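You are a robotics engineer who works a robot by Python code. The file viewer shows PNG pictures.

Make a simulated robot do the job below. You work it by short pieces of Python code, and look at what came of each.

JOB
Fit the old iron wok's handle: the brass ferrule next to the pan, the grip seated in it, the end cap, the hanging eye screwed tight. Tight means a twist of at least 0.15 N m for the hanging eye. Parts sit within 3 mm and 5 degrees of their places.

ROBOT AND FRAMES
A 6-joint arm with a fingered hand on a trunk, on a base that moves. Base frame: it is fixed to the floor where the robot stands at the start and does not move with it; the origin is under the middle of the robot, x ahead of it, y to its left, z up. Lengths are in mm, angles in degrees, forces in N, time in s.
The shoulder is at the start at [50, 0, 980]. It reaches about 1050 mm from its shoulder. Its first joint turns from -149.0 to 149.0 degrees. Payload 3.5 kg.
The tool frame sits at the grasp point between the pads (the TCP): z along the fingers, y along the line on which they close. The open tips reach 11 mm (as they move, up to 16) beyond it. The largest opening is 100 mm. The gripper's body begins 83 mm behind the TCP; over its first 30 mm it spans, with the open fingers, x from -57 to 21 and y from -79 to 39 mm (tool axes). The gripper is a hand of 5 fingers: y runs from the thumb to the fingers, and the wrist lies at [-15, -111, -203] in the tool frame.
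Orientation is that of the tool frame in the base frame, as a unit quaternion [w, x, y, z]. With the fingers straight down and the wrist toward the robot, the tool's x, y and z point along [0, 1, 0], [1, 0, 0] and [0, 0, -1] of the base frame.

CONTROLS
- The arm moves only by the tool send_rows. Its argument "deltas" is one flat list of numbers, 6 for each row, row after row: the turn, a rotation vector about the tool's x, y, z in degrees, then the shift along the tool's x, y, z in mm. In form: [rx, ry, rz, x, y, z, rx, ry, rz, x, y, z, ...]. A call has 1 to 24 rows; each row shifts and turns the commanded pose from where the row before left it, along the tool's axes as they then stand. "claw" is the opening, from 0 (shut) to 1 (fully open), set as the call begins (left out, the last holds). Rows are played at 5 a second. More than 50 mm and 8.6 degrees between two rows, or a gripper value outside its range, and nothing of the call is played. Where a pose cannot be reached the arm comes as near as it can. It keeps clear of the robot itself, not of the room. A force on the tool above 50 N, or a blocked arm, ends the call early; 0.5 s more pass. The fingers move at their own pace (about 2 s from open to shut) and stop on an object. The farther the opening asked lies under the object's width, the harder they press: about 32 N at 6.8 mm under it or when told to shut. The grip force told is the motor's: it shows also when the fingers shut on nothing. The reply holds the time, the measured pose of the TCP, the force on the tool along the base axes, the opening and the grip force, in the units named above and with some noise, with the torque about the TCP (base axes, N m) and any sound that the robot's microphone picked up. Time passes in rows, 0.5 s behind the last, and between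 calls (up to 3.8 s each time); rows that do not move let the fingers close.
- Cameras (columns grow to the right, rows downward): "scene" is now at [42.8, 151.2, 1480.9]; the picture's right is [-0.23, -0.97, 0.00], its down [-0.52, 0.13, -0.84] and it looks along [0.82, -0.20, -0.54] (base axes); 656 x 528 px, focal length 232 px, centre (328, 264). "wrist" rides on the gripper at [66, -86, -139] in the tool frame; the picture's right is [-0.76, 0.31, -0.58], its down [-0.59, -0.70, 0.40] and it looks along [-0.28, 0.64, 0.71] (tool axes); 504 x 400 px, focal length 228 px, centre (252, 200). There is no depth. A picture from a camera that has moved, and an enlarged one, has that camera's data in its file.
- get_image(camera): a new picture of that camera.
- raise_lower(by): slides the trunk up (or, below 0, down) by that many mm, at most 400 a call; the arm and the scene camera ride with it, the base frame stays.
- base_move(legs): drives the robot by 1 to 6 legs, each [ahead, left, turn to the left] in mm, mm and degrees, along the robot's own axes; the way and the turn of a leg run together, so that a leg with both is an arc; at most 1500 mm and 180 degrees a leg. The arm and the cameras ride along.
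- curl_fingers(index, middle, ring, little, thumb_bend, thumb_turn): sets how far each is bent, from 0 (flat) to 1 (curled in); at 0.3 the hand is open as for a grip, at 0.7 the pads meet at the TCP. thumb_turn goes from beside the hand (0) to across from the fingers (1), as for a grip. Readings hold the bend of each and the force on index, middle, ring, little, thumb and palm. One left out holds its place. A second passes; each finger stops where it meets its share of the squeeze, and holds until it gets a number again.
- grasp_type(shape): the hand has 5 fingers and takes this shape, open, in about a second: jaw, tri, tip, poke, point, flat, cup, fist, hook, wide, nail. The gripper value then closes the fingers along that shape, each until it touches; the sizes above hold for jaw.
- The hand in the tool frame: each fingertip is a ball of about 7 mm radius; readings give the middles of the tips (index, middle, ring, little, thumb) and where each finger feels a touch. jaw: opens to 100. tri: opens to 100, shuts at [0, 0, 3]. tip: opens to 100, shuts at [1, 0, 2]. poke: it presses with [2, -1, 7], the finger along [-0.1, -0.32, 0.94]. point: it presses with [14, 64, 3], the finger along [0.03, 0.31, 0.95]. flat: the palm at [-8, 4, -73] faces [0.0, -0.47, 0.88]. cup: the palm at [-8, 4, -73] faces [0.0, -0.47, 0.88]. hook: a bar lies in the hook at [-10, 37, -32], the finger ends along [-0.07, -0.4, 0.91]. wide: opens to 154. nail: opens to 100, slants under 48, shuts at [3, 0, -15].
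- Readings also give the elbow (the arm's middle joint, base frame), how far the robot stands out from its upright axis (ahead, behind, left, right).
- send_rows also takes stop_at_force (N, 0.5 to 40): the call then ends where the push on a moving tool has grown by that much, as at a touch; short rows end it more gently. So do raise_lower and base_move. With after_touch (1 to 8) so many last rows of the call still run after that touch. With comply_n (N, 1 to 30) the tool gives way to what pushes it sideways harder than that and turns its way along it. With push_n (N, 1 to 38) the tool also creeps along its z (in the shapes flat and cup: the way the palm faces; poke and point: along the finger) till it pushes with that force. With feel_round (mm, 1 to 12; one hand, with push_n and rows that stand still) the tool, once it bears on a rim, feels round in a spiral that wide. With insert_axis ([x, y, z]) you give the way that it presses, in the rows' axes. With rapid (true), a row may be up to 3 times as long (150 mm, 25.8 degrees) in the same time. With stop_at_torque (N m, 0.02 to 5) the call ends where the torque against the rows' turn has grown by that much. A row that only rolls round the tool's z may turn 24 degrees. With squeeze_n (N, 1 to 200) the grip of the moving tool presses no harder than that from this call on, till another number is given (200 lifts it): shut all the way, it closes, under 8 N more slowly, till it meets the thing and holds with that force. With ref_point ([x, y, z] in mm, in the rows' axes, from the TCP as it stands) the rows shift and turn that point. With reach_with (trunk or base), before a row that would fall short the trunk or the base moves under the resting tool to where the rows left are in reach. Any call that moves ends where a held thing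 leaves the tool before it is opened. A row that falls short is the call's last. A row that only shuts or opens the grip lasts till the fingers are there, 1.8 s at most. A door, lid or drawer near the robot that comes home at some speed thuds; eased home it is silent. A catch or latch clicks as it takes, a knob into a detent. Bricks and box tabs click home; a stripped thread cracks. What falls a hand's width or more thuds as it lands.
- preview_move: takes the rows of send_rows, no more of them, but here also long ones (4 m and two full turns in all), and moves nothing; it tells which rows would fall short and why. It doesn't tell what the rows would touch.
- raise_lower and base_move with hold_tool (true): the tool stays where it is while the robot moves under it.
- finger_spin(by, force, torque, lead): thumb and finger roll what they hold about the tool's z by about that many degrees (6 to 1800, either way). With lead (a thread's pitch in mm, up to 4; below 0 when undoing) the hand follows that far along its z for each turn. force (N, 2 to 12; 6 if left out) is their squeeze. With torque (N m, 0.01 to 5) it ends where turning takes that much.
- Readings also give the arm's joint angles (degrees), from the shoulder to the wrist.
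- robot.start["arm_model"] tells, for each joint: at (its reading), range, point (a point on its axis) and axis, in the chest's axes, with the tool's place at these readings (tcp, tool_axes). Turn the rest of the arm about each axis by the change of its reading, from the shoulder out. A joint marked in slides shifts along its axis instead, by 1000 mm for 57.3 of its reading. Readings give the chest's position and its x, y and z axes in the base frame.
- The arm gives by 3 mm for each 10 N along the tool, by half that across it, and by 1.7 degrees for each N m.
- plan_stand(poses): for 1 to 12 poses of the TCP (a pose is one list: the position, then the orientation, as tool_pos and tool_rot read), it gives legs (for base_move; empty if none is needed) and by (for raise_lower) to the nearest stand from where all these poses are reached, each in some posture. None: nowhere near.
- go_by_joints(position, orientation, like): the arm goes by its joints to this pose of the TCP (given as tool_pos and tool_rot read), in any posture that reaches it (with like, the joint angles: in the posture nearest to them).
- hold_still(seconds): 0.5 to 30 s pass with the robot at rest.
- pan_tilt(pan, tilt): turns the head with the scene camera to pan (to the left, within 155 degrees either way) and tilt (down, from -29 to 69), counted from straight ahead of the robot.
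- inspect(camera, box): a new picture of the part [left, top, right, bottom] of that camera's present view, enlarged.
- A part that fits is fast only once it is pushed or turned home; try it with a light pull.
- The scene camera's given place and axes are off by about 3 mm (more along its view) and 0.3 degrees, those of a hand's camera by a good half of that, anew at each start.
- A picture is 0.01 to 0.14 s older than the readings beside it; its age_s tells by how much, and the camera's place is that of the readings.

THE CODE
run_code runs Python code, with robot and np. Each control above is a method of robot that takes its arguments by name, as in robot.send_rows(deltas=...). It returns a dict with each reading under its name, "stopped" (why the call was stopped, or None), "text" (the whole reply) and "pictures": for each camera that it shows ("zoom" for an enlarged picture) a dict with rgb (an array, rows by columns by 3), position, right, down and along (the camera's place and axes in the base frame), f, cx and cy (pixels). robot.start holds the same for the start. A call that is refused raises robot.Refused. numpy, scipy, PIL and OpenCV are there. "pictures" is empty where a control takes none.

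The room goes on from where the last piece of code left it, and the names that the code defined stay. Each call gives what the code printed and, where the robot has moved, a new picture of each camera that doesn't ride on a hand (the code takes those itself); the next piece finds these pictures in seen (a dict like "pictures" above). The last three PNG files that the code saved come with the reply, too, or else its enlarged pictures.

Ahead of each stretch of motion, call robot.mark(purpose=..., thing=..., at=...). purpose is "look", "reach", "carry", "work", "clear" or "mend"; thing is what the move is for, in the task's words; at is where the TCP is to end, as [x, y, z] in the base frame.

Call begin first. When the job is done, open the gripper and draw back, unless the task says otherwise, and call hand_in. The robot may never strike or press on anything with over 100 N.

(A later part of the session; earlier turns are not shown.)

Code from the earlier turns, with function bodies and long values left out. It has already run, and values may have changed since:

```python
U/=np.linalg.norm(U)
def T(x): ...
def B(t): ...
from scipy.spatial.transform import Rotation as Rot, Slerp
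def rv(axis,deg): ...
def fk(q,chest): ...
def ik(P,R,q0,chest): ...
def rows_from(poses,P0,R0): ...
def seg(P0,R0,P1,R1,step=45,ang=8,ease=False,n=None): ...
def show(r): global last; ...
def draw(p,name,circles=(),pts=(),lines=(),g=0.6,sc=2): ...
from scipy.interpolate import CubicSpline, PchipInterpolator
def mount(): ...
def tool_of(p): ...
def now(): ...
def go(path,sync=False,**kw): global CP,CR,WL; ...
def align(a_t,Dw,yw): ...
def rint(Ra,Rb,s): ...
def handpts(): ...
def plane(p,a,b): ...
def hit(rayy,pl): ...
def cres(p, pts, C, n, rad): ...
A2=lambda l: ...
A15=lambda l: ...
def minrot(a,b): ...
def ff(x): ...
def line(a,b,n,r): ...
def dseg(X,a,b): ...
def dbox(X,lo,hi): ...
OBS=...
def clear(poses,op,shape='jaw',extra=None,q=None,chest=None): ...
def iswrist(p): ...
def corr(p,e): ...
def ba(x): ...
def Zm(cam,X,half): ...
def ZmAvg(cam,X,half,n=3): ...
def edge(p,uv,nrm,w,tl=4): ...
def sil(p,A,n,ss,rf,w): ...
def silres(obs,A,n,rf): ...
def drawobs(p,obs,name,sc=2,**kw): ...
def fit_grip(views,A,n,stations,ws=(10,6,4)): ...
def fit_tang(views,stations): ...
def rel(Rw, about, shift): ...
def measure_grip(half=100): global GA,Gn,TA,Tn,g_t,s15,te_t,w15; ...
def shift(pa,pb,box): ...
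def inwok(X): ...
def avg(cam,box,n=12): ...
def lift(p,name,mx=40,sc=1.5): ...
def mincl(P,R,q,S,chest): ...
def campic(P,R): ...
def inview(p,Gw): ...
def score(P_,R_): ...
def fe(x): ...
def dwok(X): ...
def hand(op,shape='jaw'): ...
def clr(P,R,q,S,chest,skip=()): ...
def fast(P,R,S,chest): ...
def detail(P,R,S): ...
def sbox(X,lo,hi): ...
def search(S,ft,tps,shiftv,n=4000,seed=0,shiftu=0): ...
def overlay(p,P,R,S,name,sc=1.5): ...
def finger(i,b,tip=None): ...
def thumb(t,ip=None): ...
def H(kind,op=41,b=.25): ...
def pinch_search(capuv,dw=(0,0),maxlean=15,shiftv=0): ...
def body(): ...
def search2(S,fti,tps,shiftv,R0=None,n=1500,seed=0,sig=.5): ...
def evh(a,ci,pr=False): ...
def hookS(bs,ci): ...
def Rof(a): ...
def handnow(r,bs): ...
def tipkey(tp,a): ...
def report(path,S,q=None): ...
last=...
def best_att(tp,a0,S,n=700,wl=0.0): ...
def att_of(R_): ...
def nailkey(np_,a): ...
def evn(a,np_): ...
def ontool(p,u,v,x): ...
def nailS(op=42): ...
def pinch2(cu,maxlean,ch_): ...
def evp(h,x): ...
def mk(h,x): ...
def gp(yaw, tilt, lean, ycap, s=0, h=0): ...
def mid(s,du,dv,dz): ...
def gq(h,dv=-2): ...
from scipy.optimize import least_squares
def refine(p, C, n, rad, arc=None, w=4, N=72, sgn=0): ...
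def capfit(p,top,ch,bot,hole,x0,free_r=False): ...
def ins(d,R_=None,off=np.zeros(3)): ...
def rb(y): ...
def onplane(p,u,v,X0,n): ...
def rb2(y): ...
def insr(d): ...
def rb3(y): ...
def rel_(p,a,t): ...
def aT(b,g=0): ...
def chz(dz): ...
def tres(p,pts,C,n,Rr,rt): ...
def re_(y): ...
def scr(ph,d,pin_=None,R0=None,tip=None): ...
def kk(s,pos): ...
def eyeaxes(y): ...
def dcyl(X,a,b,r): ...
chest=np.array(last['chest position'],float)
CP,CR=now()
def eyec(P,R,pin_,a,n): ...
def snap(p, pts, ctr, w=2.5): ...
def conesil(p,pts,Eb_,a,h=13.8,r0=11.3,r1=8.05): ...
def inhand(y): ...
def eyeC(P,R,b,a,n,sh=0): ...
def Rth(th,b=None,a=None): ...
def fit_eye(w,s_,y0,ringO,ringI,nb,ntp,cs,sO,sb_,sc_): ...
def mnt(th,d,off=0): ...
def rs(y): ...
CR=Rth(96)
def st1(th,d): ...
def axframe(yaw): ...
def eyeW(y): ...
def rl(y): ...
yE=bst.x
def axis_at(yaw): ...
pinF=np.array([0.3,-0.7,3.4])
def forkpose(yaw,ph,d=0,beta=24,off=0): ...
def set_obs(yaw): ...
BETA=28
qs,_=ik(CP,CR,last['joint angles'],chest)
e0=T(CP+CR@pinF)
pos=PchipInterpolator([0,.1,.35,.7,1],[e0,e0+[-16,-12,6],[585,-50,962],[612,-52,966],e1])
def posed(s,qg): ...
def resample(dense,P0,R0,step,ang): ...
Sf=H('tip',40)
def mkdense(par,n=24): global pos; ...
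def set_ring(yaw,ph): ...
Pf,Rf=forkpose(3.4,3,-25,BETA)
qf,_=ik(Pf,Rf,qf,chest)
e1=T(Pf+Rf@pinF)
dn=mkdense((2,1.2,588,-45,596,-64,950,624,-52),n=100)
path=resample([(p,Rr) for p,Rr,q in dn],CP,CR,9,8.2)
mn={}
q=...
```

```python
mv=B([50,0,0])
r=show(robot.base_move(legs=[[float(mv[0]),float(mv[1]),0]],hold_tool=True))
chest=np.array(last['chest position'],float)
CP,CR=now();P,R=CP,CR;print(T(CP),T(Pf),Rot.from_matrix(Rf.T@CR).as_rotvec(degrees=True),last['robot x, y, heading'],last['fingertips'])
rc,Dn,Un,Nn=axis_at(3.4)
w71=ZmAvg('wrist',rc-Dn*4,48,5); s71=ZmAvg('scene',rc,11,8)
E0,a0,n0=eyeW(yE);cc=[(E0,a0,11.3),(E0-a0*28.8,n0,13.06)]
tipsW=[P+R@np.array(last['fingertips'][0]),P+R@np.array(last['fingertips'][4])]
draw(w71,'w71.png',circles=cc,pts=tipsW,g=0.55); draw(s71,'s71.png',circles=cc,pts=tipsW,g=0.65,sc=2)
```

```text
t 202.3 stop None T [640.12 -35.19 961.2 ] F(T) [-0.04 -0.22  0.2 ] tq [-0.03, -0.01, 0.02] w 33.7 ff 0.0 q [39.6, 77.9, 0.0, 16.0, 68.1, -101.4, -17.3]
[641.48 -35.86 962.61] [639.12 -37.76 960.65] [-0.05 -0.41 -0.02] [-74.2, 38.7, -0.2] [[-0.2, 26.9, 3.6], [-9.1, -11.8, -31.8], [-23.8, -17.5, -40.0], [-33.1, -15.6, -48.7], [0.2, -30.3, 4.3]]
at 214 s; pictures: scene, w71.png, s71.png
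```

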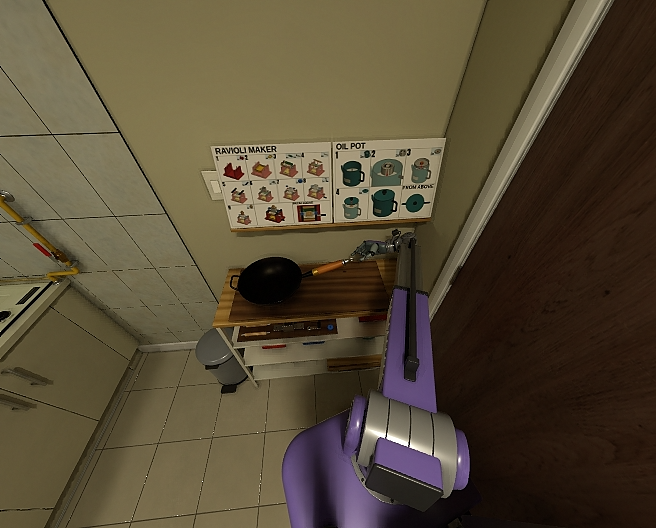

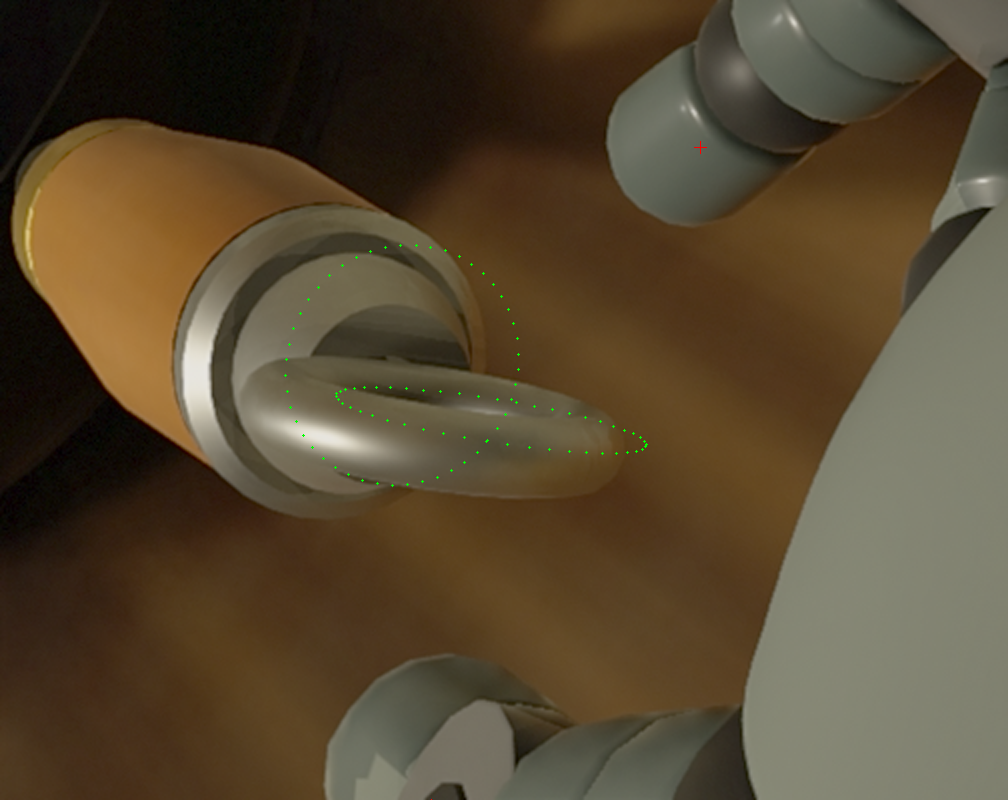

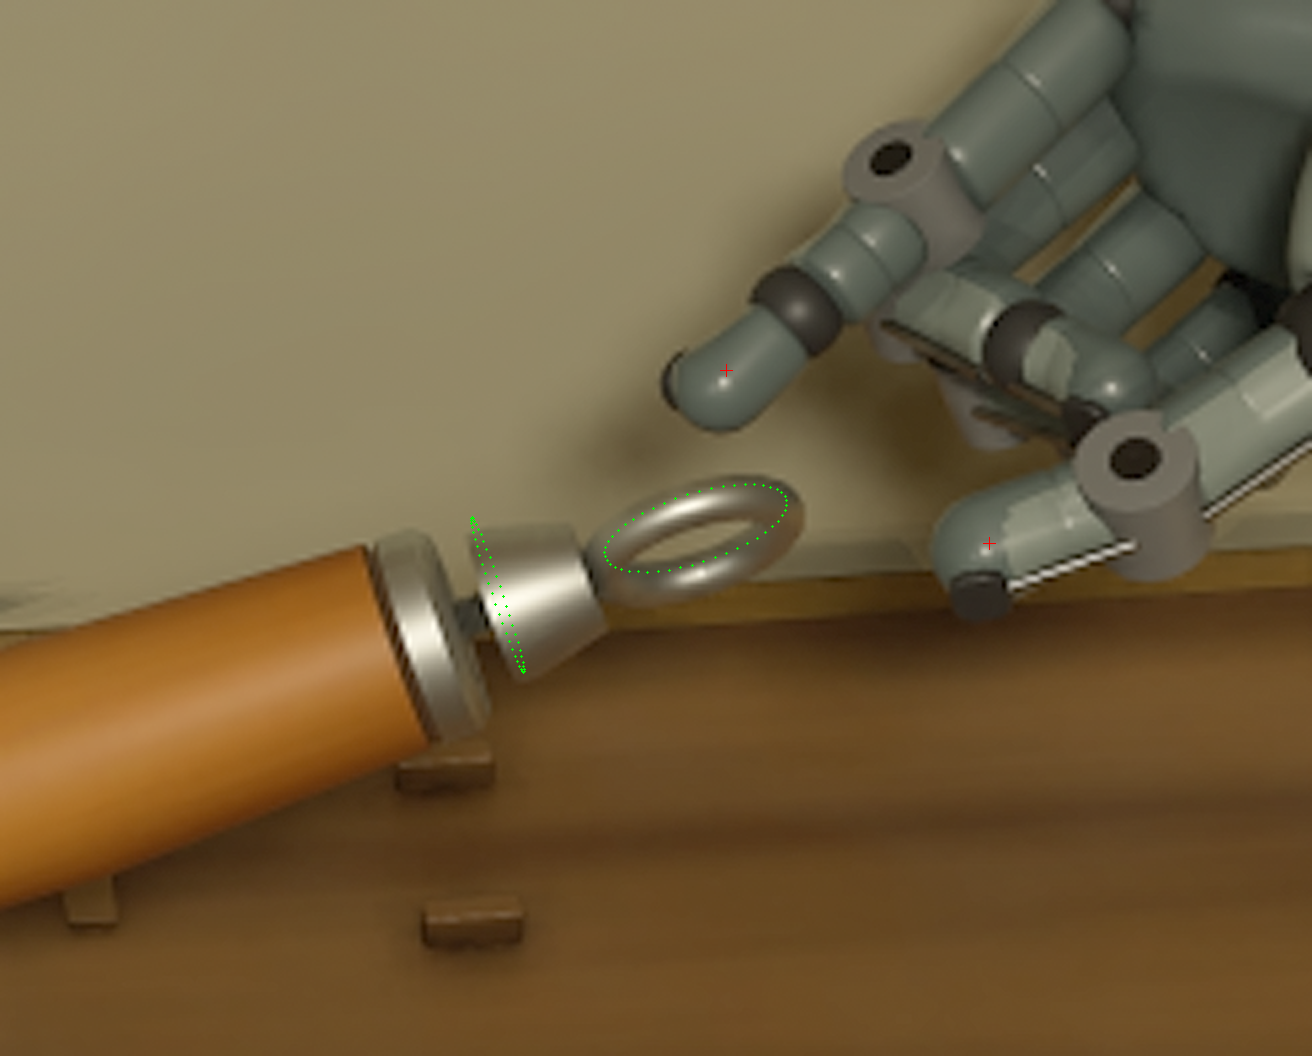

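```python
ringO=A2([(240,405),(255,372),(300,357),(400,363),(500,378),(580,400),(622,445),(610,482),(550,497),(450,492),(350,472),(275,450)])
nb=A2([(233,380),(245,325),(290,275),(350,253),(410,268),(455,315),(260,455),(310,490)])
chp=A2([(178,360),(200,285),(255,228),(330,205),(400,220),(465,280),(486,350),(185,420),(230,485),(320,518)])
cS=np.array([697,540])/2
sO=snap(s71,A2([(805,517),(785,485),(740,474),(690,484),(635,512),(598,550),(790,550),(745,585),(690,604),(635,603)]),cS,2)
sI=snap(s71,A2([(750,526),(725,519),(680,534),(640,558),(665,565),(715,550)]),cS,2)
sc_=A2([(500,527),(560,524),(545,668),(595,636)]);sb_=A2([(469,535),(484,600),(515,672)])
def rl(y):
    E1,a,n=eyeW(y);sh=s71['right']*y[6]+s71['down']*y[7]
    return np.r_[tres(w71,ringO,E1-a*28.8,n,13.06,3.2),cres(w71,nb,E1,a,11.3),cres(w71,chp,E1+a*(y[8]+2.5)+Nn*y[9],a,15.3),
      tres(s71,np.r_[sO,sI],E1-a*28.8+sh,n,13.06,3.26)*.6,conesil(s71,sc_,E1+sh,a)*.4,np.abs(cres(s71,sb_,E1+sh,a,11.3))*.3,(y[6]+.6)*1,(y[7]-1.7)*1,(y[8]-5.3)*.5,(y[9]+.5)*.5]
s=least_squares(rl,np.r_[631,18,946,3,0,67,-.6,1.7,5.3,-.5],x_scale=[1,1,1,2,.03,3,1,1,1,1],loss='soft_l1',f_scale=.15);print(s.x.round(2),np.sqrt(np.mean(s.fun**2)))
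yE=s.x;E1,a1,n1=eyeW(yE)
print('ring centre in tool (camera)',R.T@(E1-a1*28.8-P),'axis',R.T@a1,'want',pinF+25*aT(BETA),aT(BETA))
for nm,px,i in (('index',(722,385),0),('thumb',(982,552),4)):
    X=P+R@np.array(last['fingertips'][i]);e=onplane(s71,px[0]/2,px[1]/2,X,s71['along'])-X;print(nm,'scene shift',e@s71['right'],e@s71['down'])
X=P+R@np.array(last['fingertips'][0]);e=onplane(w71,690/2,143/2,X,w71['along'])-X;print('wrist bias',R.T@e)
```

```text
[630.33  18.32 946.44   3.48  -0.01  67.11   1.03   1.82   5.48  -0.26] 0.3284788747137191
ring centre in tool (camera) [ 1.41  6.34 28.65] axis [0.   0.47 0.88] want [ 0.3  11.04 25.47] [0.   0.47 0.88]
index scene shift -0.6184401667556947 2.128890283064206
thumb scene shift -0.9407328125900606 1.2752863923689908
wrist bias [ 0.79 -0.04  0.35]
at 214 s; pictures: none, as the robot has not moved
```

```python
aF=aT(BETA)
AX={'rc':CP+CR@np.array([1.2,5.5,26.7]),'yaw':3.2}
def fp(ph,d=0,off=0):
    Dn,Un,Nn=axframe(AX['yaw']);R_=rv(Dn,ph)@align(aF,Dn,Un);return (AX['rc']+off+Dn*d-R_@pinF,R_)
q=[35,80,0,15,75,-100,-90];row=[]
for ph in range(-80,131,15):
    P_,R_=fp(ph);q,e=ik(P_,R_,q,chest);c=clr(P_,R_,q,H('tip',40),chest,skip=('eye','tang','grip','cap'))
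    row.append(f"{ph}:{q[3]:.0f},{q[5]:.0f},{min(c,key=c.get)[:1]}{min(c.values()):.0f}")
print(' '.join(row));print(T(AX['rc']))
r=go([fp(3,-17),fp(4,-9),fp(5,-3),fp(6,0)],claw=0.18,stop_at_force=3)
P,R=now();print(last['fingertips'],last['finger forces'])
def look(tag,n=3):
    global wK,sK,P,R
    P,R=now()
    wK=ZmAvg('wrist',P+R@(pinF+aF*12),45,n); sK=ZmAvg('scene',AX['rc']+Dn*12,11,n+1)
    c0=P+R@(pinF+[0.8,0,0.35])
    draw(wK,'w_'+tag+'.png',circles=[(c0+R@aF*28.8,R@aF,11.3)],pts=[c0],g=0.55); draw(sK,'s_'+tag+'.png',g=0.65,sc=2)
look('a')
```

```text
-80:16,-109,l25 -65:16,-107,l28 -50:16,-105,l31 -35:16,-103,l34 -20:16,-101,l36 -5:15,-100,l30 10:15,-99,l19 25:15,-99,l20 40:15,-100,l26 55:15,-101,l33 70:14,-103,l30 85:14,-105,l27 100:14,-107,l23 115:14,-109,l20 130:14,-112,l16
[632.34 -11.04 955.91]
t 217.7 stop None T [634.37 -12.06 954.7 ] F(T) [ 0.29  0.09 -0.2 ] tq [-0.01, -0.01, -0.01] w 24.9 ff 0.0 q [38.2, 77.0, 0.0, 15.2, 68.3, -99.5, -14.6]
  tool [633.22 -10.78 954.58] cmd-meas [ 1.45 -2.84  1.65] [0.19 0.05 0.24]
[[0.1, 16.7, 3.3], [-9.1, -11.8, -31.8], [-24.2, -16.4, -41.0], [-33.1, -15.6, -48.7], [0.2, -17.6, 2.5]] [0.1, 0.0, 0.0, 0.1, 0.0, 0.0]
at 225 s; pictures: scene, w_a.png, s_a.png
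```

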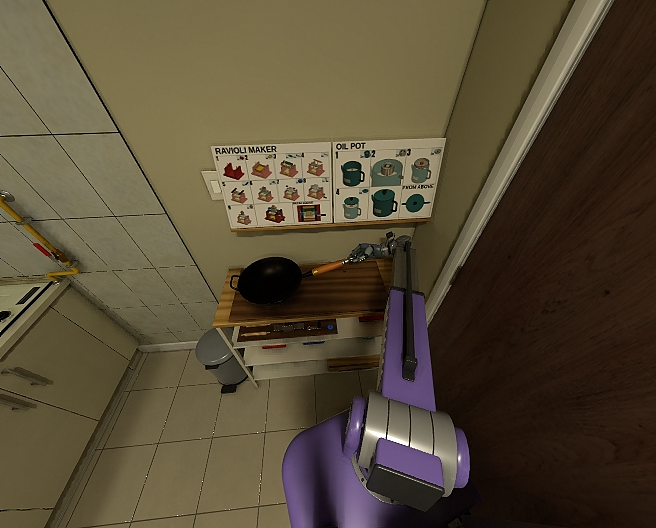

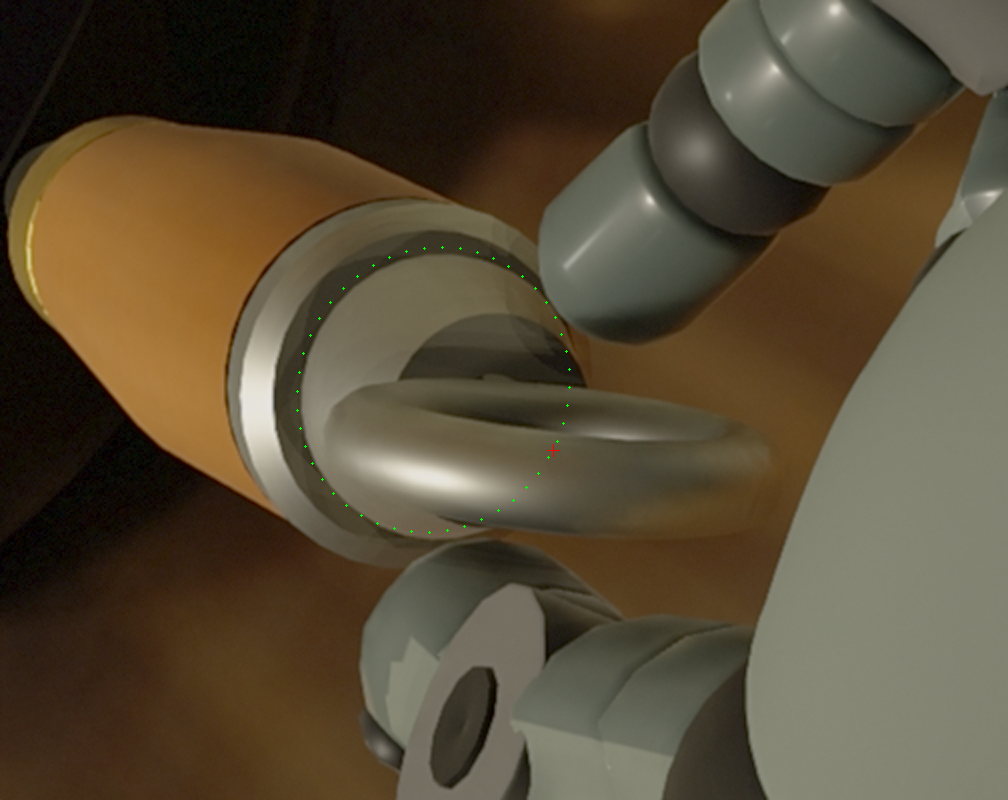

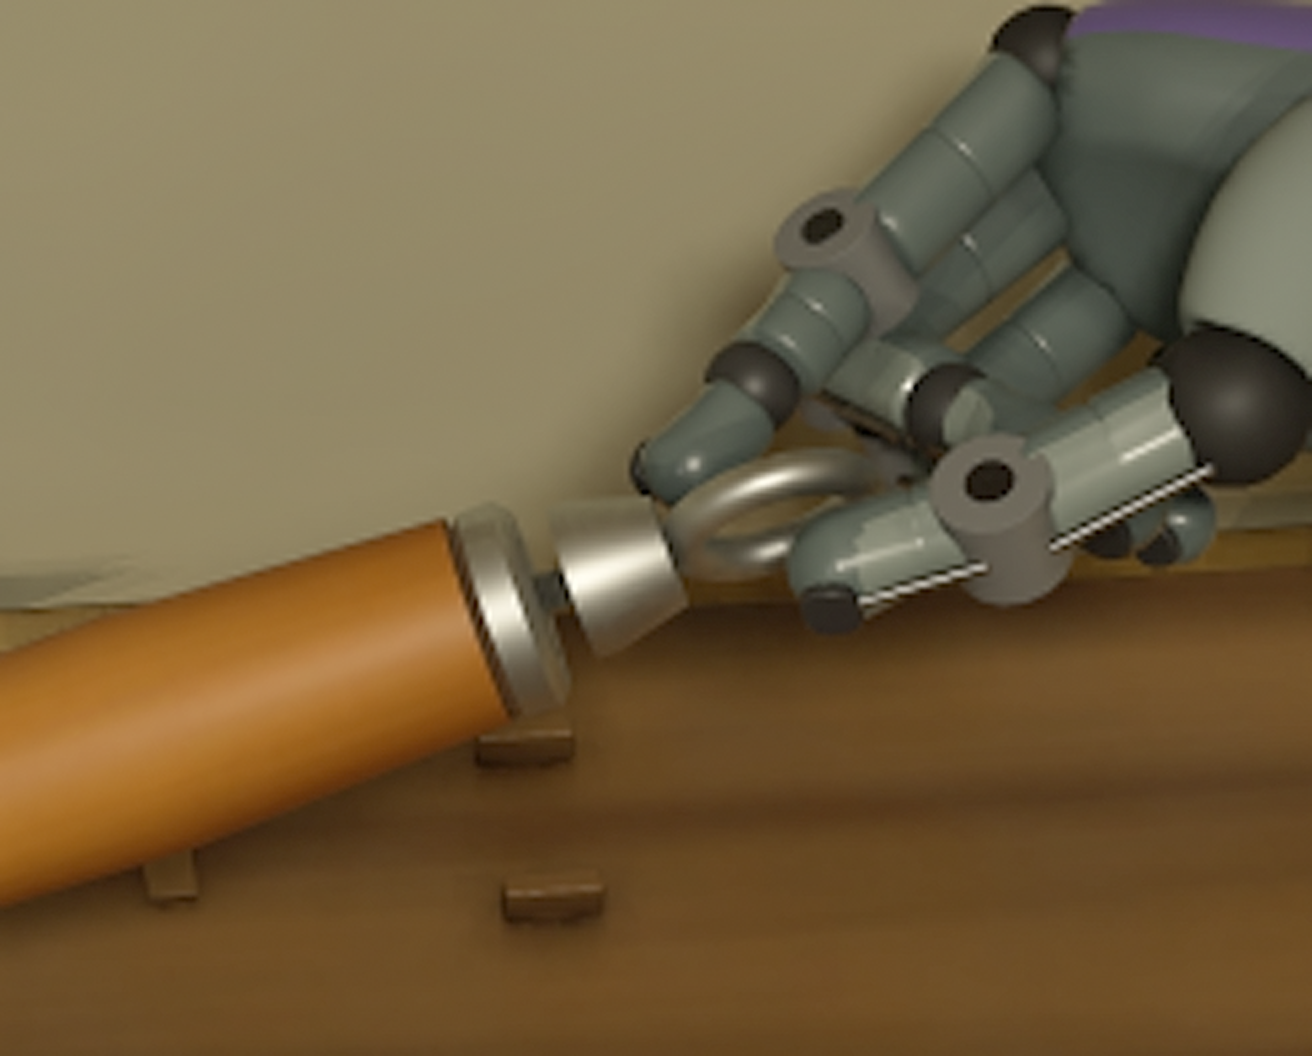

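```python
robot.mark(purpose='work',thing='hanging eye',at=[float(a) for a in fp(120)[0]])
r=go([fp(ph) for ph in np.linspace(6,120,17)[1:]],stop_at_torque=0.12)
print(last['fingertips'],last['finger forces'])
look('b',2)
```

```text
t 228.7 stop None T [630.58 -14.38 954.2 ] F(T) [-0.63 -1.03  1.5 ] tq [-0.04, -0.03, -0.01] w 8.0 ff 0.6 q [38.1, 78.5, 0.0, 14.2, 56.9, -110.2, 97.5]
  | touch: [[-3.3, 11.3, 7.0], -, -, -, [2.5, -10.4, -5.0]]
  tool [629.51 -13.5  953.48] cmd-meas [ 1.64 -0.7   1.58] [-0.05  0.08 -0.02]
[[1.4, 12.6, 3.5], [-9.2, -12.8, -35.1], [-23.1, -17.2, -43.5], [-33.2, -16.8, -50.7], [-1.2, -11.3, 3.6]] [1.2, 0.1, 0.0, 0.1, 2.0, 0.0]
at 229 s; pictures: scene, w_b.png, s_b.png
```

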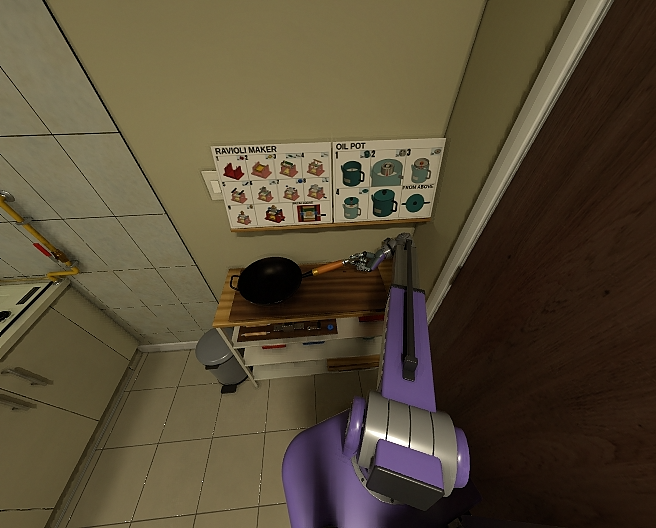

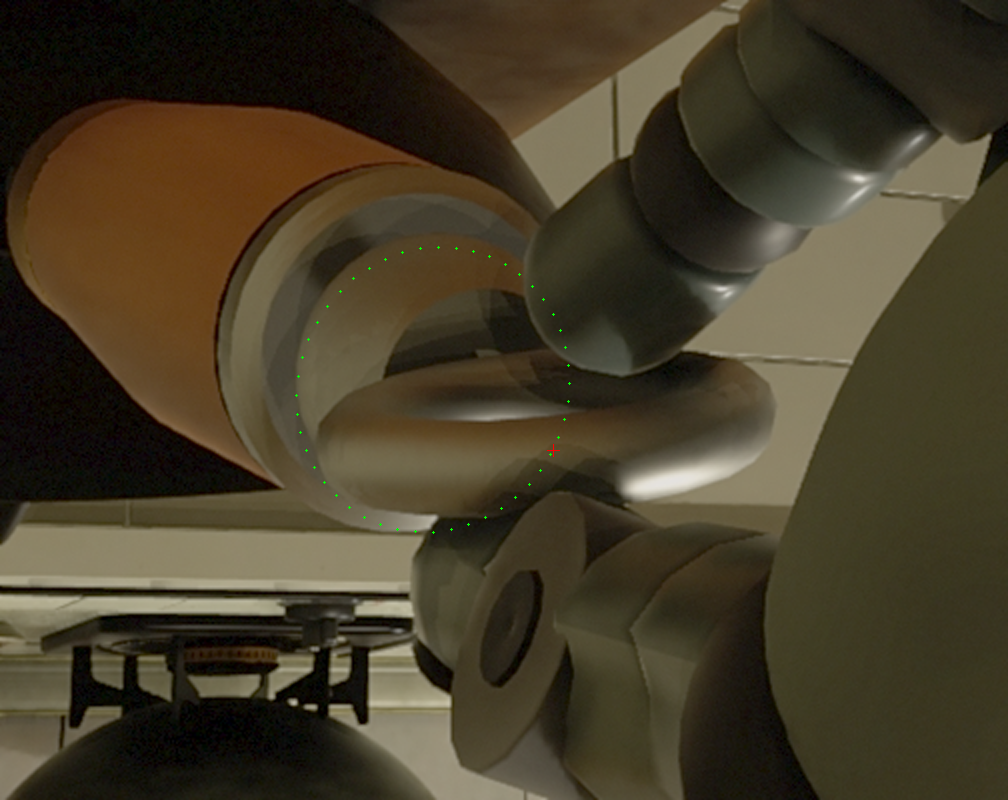

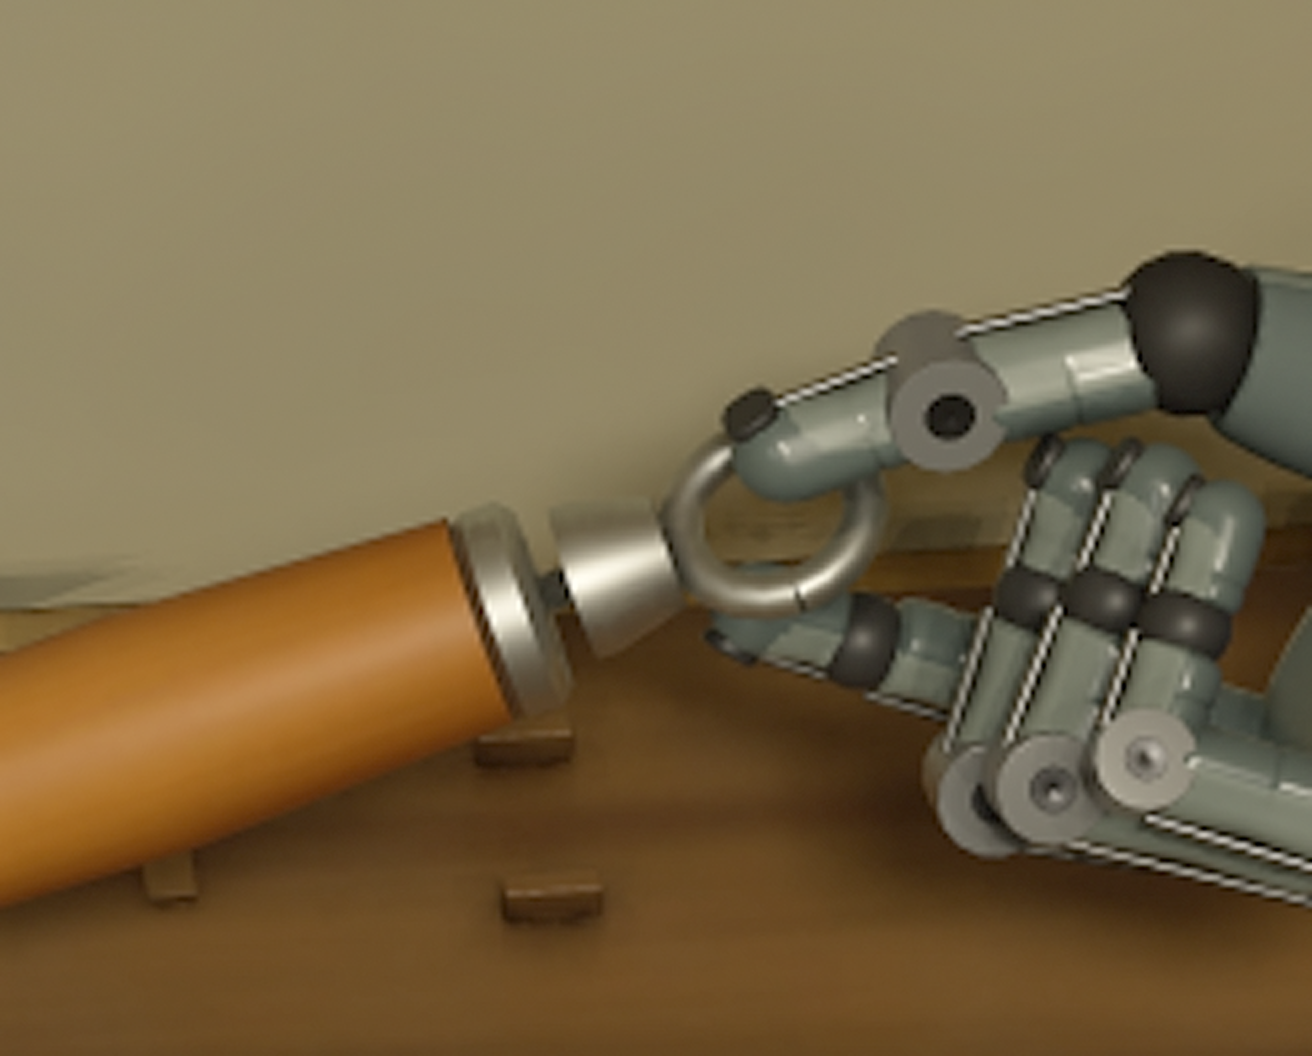

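```python
def eased(a,b,n,e=0.3):
    t=np.linspace(0,1,201);v_=np.minimum(1,np.minimum(t,1-t)/e+0.25);s=np.r_[0,np.cumsum((v_[1:]+v_[:-1])/2)];s/=s[-1]
    return a+(b-a)*np.interp(np.arange(1,n+1)/n,t,s)
print(np.diff(np.r_[120,eased(120,-72,12)]).round(1))
def back(ph0=120,ph1=-72,d0=0,d1=0):
    robot.mark(purpose='reach',thing='hanging eye',at=[float(a) for a in fp(ph1,d1)[0]])
    return go([fp(ph,d0+(d1-d0)*(ph-ph0)/(ph1-ph0)) for ph in eased(ph0,ph1,12)],claw=0.42,rapid=True)
r=back(120,-72,0,0.3)
print(last['fingertips'],last['finger forces'])
look('c',2)
```

```text
[ -7.5 -12.8 -17.9 -19.2 -19.2 -19.2 -19.2 -19.2 -19.2 -17.9 -12.8  -7.5]
t 230.9 stop None T [633.66 -12.49 955.5 ] F(T) [-0.79  0.18 -0.8 ] tq [0.03, 0.0, 0.03] w 34.1 ff 0.0 q [37.8, 77.3, 0.0, 15.6, 73.1, -102.4, -48.6]
  | out of reach, approached as far as the arm can: row 9 (row 9: the arm would meet the robot's body; short by 0.0 mm and 4.0 degrees)
  tool [632.64 -11.59 957.26] cmd-meas [ 0.77 -1.03  1.3 ] [ -0.06 -20.   -37.31]
[[0.0, 28.1, 4.0], [-9.0, -11.6, -32.0], [-24.1, -17.0, -40.9], [-32.7, -16.1, -49.0], [-0.3, -28.7, 3.2]] [0.1, 0.0, 0.0, 0.1, 0.0, 0.0]
at 236 s; pictures: scene, w_c.png, s_c.png
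```

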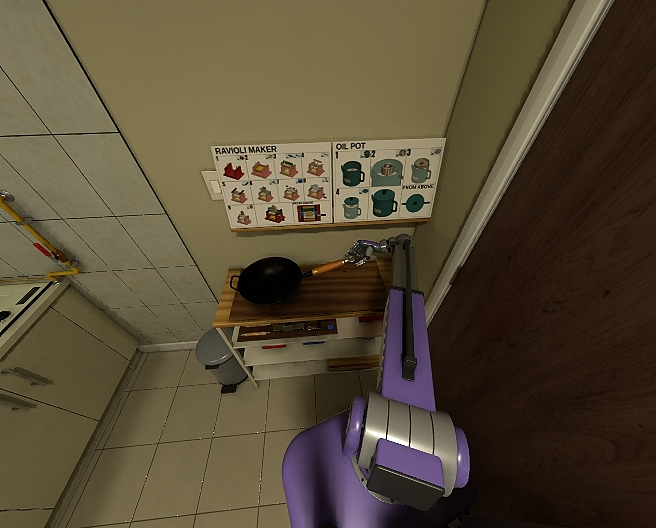

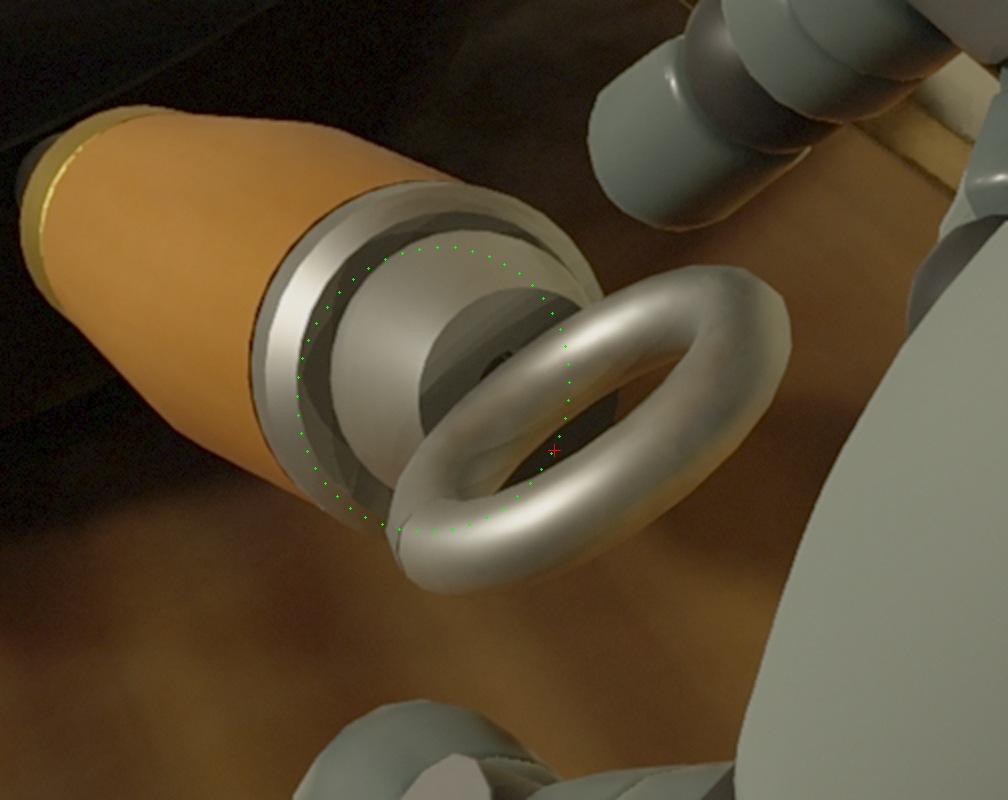

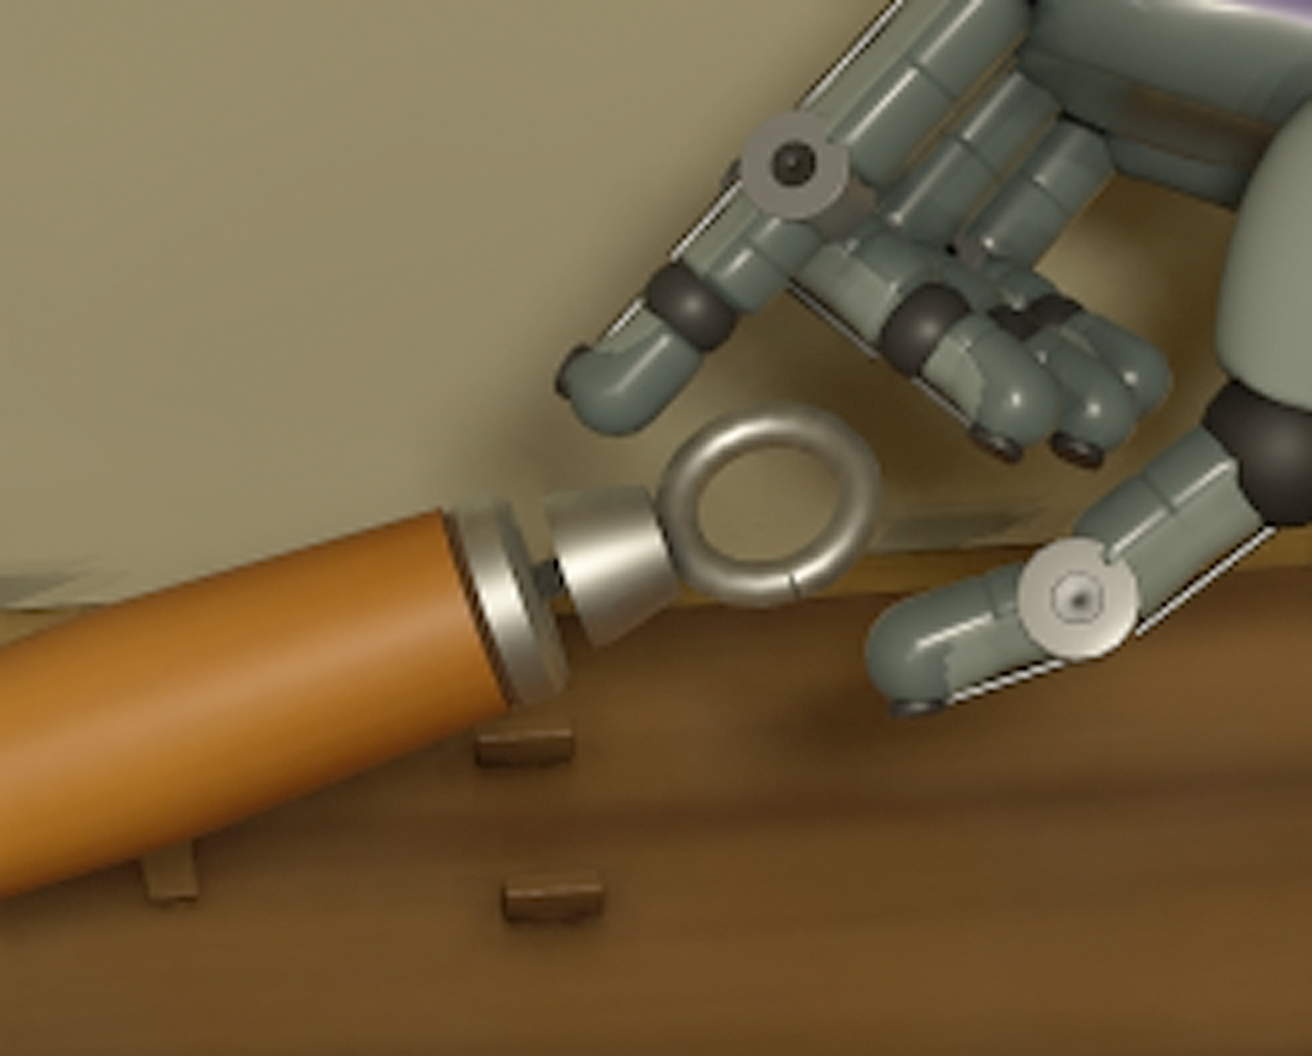

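```python
CP,CR=now();P,R=CP,CR
AX['yaw']=3.6
AX['rc']=CP+CR@(pinF+np.array([-1.5,2.2,-1.15]))
Dn,Un,Nn=axframe(AX['yaw'])
def ringphase(p,pts,ph0):
    def f(y):
        c=AX['rc']+p['right']*y[1]+p['down']*y[2];return tres(p,pts,c,np.cross(Dn,rv(Dn,y[0])@Un),13.06,3.2)
    s=least_squares(f,[ph0,.1,.1],x_scale=[3,1,1]);return s.x.round(2),round(float(np.sqrt(np.mean(s.fun**2))),2)
print(ringphase(wK,A2([(388,530),(400,478),(450,410),(530,345),(620,290),(700,265),(755,275),(790,330),(775,400),(700,480),(600,545),(500,587),(445,593),(405,575)]),-10))
yv=CR@np.array([0,1.,0]);phN=np.degrees(np.arctan2(yv@np.cross(Dn,Un),yv@Un));print('hand',phN)
AX['tilt']=12;AX['dip']=0
def fp(ph,d=0,off=0,k=1):
    Dn,Un,Nn=axframe(AX['yaw']);R_=rv(Un,k*AX['dip'])@rv(Nn,-k*AX['tilt'])@rv(Dn,ph)@align(aF,Dn,Un);return (AX['rc']+off+Dn*d-R_@pinF,R_)
for tl in (8,12,16):
    AX['tilt']=tl
    q=[35,80,0,15,75,-100,-90];row=[]
    for ph in range(-80,131,30):
        P_,R_=fp(ph);q,e=ik(P_,R_,q,chest);c=clr(P_,R_,q,H('tip',40),chest,skip=('eye','tang','grip','cap'))
        row.append(f"{ph}:{q[3]:.0f},{q[5]:.0f},{min(c,key=c.get)[:1]}{min(c.values()):.0f}")
    print(tl,' '.join(row))
    pth=[fp(ph) for ph in np.arange(-30,-111,-5)]
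    print(robot.preview_move(deltas=rows_from(pth,CP,CR))['text'][:260])
```

```text
(array([-8.76, -0.88, -0.99]), 0.26)
hand -29.389770077795145
8 -80:14,-103,l27 -50:14,-98,l35 -20:14,-95,l41 10:14,-93,l33 40:13,-93,l26 70:13,-96,l43 100:13,-100,l38 130:13,-105,l30
would fall short: row 3, 4, 5, 6, 7, 8, 9, 10, 11, 12, 13, 14, 15, 16, 17 (row 3: the arm would meet the robot's body; short by 0.0 mm and 4.0 degrees; another posture of the arm reaches the last pose; with reach_with the robot looks for a place from which the
12 -80:13,-99,l34 -50:13,-95,l42 -20:13,-91,l49 10:13,-89,l42 40:12,-90,l28 70:12,-92,l49 100:12,-97,l49 130:12,-101,l42
would fall short: row 4, 5, 6, 7, 8, 9, 10, 11, 12, 13, 14, 15, 16, 17 (row 4: the arm would meet the robot's body; short by 0.0 mm and 4.0 degrees; another posture of the arm reaches the last pose; with reach_with the robot looks for a place from which the ro
16 -80:13,-96,l43 -50:13,-91,l51 -20:12,-88,s58 10:12,-86,l53 40:11,-86,l33 70:11,-89,l49 100:11,-93,s61 130:11,-98,l54
would fall short: row 6, 7, 8, 9, 10, 11, 12, 13, 14, 15, 16, 17 (row 6: the arm would meet the robot's body; short by 0.0 mm and 7.0 degrees; another posture of the arm reaches the last pose; with reach_with the robot looks for a place from which the rows are
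at 240 s; pictures: scene
```

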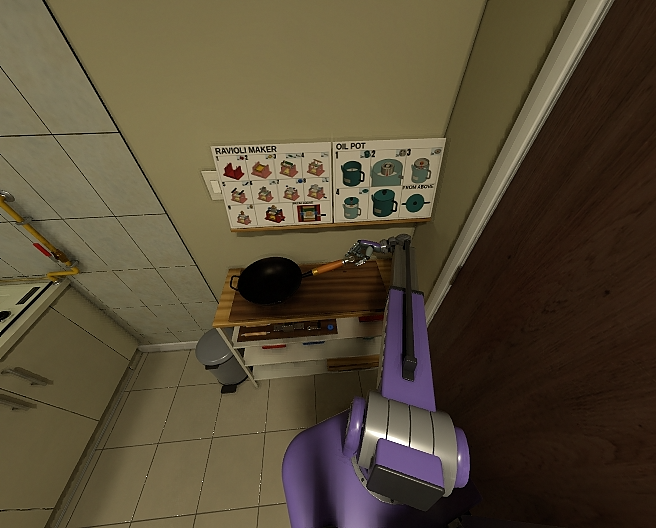

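```python
for tl,dp in ((6,0),(6,3),(8,0),(8,3),(8,-3)):
    AX['tilt']=tl;AX['dip']=dp
    q=[35,80,0,15,75,-100,-50];row=[]
    for ph in list(range(-35,171,25))+[155,175]:
        P_,R_=fp(ph);q,e=ik(P_,R_,q,chest);c=clr(P_,R_,q,H('tip',40),chest,skip=('eye','tang','grip','cap'))
        row.append(f"{ph}:{q[5]:.0f},{min(c,key=c.get)[:1]}{min(c.values()):.0f}")
    print(tl,dp,' '.join(row))
AX['tilt']=8;AX['dip']=0
pth=[fp(ph) for ph in np.linspace(-35,175,22)]
print(robot.preview_move(deltas=rows_from(pth,CP,CR))['text'][:300])
```

```text
6 0 -35:-98,l36 -10:-95,l40 15:-94,l25 40:-95,l26 65:-97,l40 90:-100,l35 115:-104,l29 140:-108,l23 165:-111,l17 155:-110,l19 175:-112,l15
6 3 -35:-99,l48 -10:-96,s50 15:-95,l31 40:-96,l34 65:-98,s49 90:-101,l45 115:-105,l39 140:-109,l32 165:-112,l27 155:-111,l29 175:-113,l25
8 0 -35:-96,l38 -10:-94,l43 15:-93,l29 40:-93,l26 65:-95,l44 90:-99,l40 115:-103,l34 140:-106,l27 165:-109,l21 155:-108,l24 175:-110,l19
8 3 -35:-97,l50 -10:-95,s51 15:-94,l35 40:-94,l34 65:-96,s50 90:-100,l49 115:-104,l43 140:-107,l36 165:-110,l30 155:-109,l33 175:-111,l29
8 -3 -35:-95,l28 -10:-93,l32 15:-92,l23 40:-92,l18 65:-94,l35 90:-98,l31 115:-102,l26 140:-105,l20 165:-108,l13 155:-107,l16 175:-109,l11
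every row is in reach
fingertips at the last pose, as now bent (base frame): [[585.0, -176.0, 947.0], [584.0, -224.0, 973.0], [580.0, -228.0, 990.0], [573.0, -230.0, 1000.0], [621.0, -217.0, 962.0]]
at 243 s; pictures: scene
```

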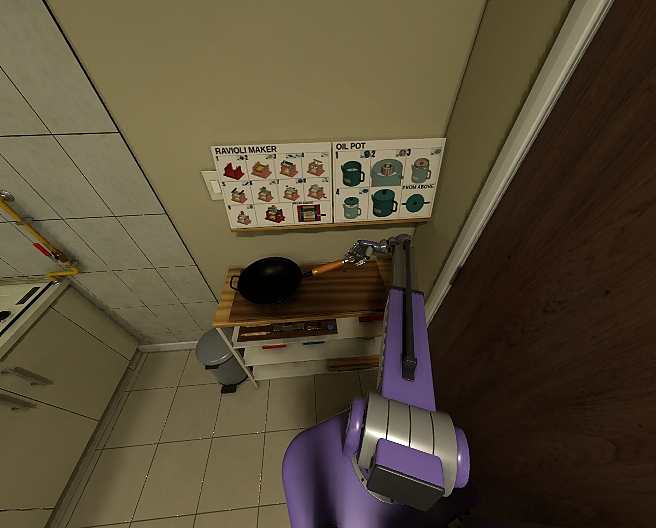

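```python
BETA=27;aF=aT(BETA);AX['tilt']=7;AX['dip']=1
def kt(ph): return np.interp(ph,[-46,-25,10],[16/7,1.6,1])
pth=[fp(-37,k=1.2),fp(-46,k=kt(-46))]
print([round(np.degrees(Rot.from_matrix(a.T@b).magnitude()),1) for a,b in [(CR,pth[0][1]),(pth[0][1],pth[1][1])]])
pth=seg(CP,CR,*fp(-46,k=kt(-46)),ang=8)
r=go(pth)
def fwd(ph0,ph1,d0,d1,n=14,claw=0.21,tq=0.12,special=False):
    robot.mark(purpose='work',thing='hanging eye',at=[float(a) for a in fp(ph1,d1)[0]])
    phs=np.r_[ph0,eased(ph0,ph1,n,0.2)]
    return go([fp(ph,d0+(d1-d0)*(ph-ph0)/(ph1-ph0),k=kt(ph) if special else 1) for ph in phs],claw=claw,rapid=True,stop_at_torque=tq,squeeze_n=12)
if 'out of reach' not in r['text']:
    print(last['fingertips'])
    r=fwd(-46,160,0,0.5,n=17,special=True)
    print(last['fingertips'],last['finger forces'])
look('d',1)
```

```text
[11.8, 11.6]
t 245.1 stop None T [633.69 -12.58 955.3 ] F(T) [-0.04 -0.54  0.4 ] tq [0.02, -0.02, -0.01] w 34.1 ff 0.2 q [37.9, 77.2, 0.0, 15.5, 73.2, -101.9, -48.6]
  | out of reach, approached as far as the arm can: row 1 (row 1: the arm would meet the robot's body; short by 1.0 mm and 7.0 degrees)
  tool [633.35 -12.91 955.27] cmd-meas [1.02 1.09 2.33] [-14.41 -13.94 -10.53]
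at 249 s; pictures: scene, w_d.png, s_d.png
```

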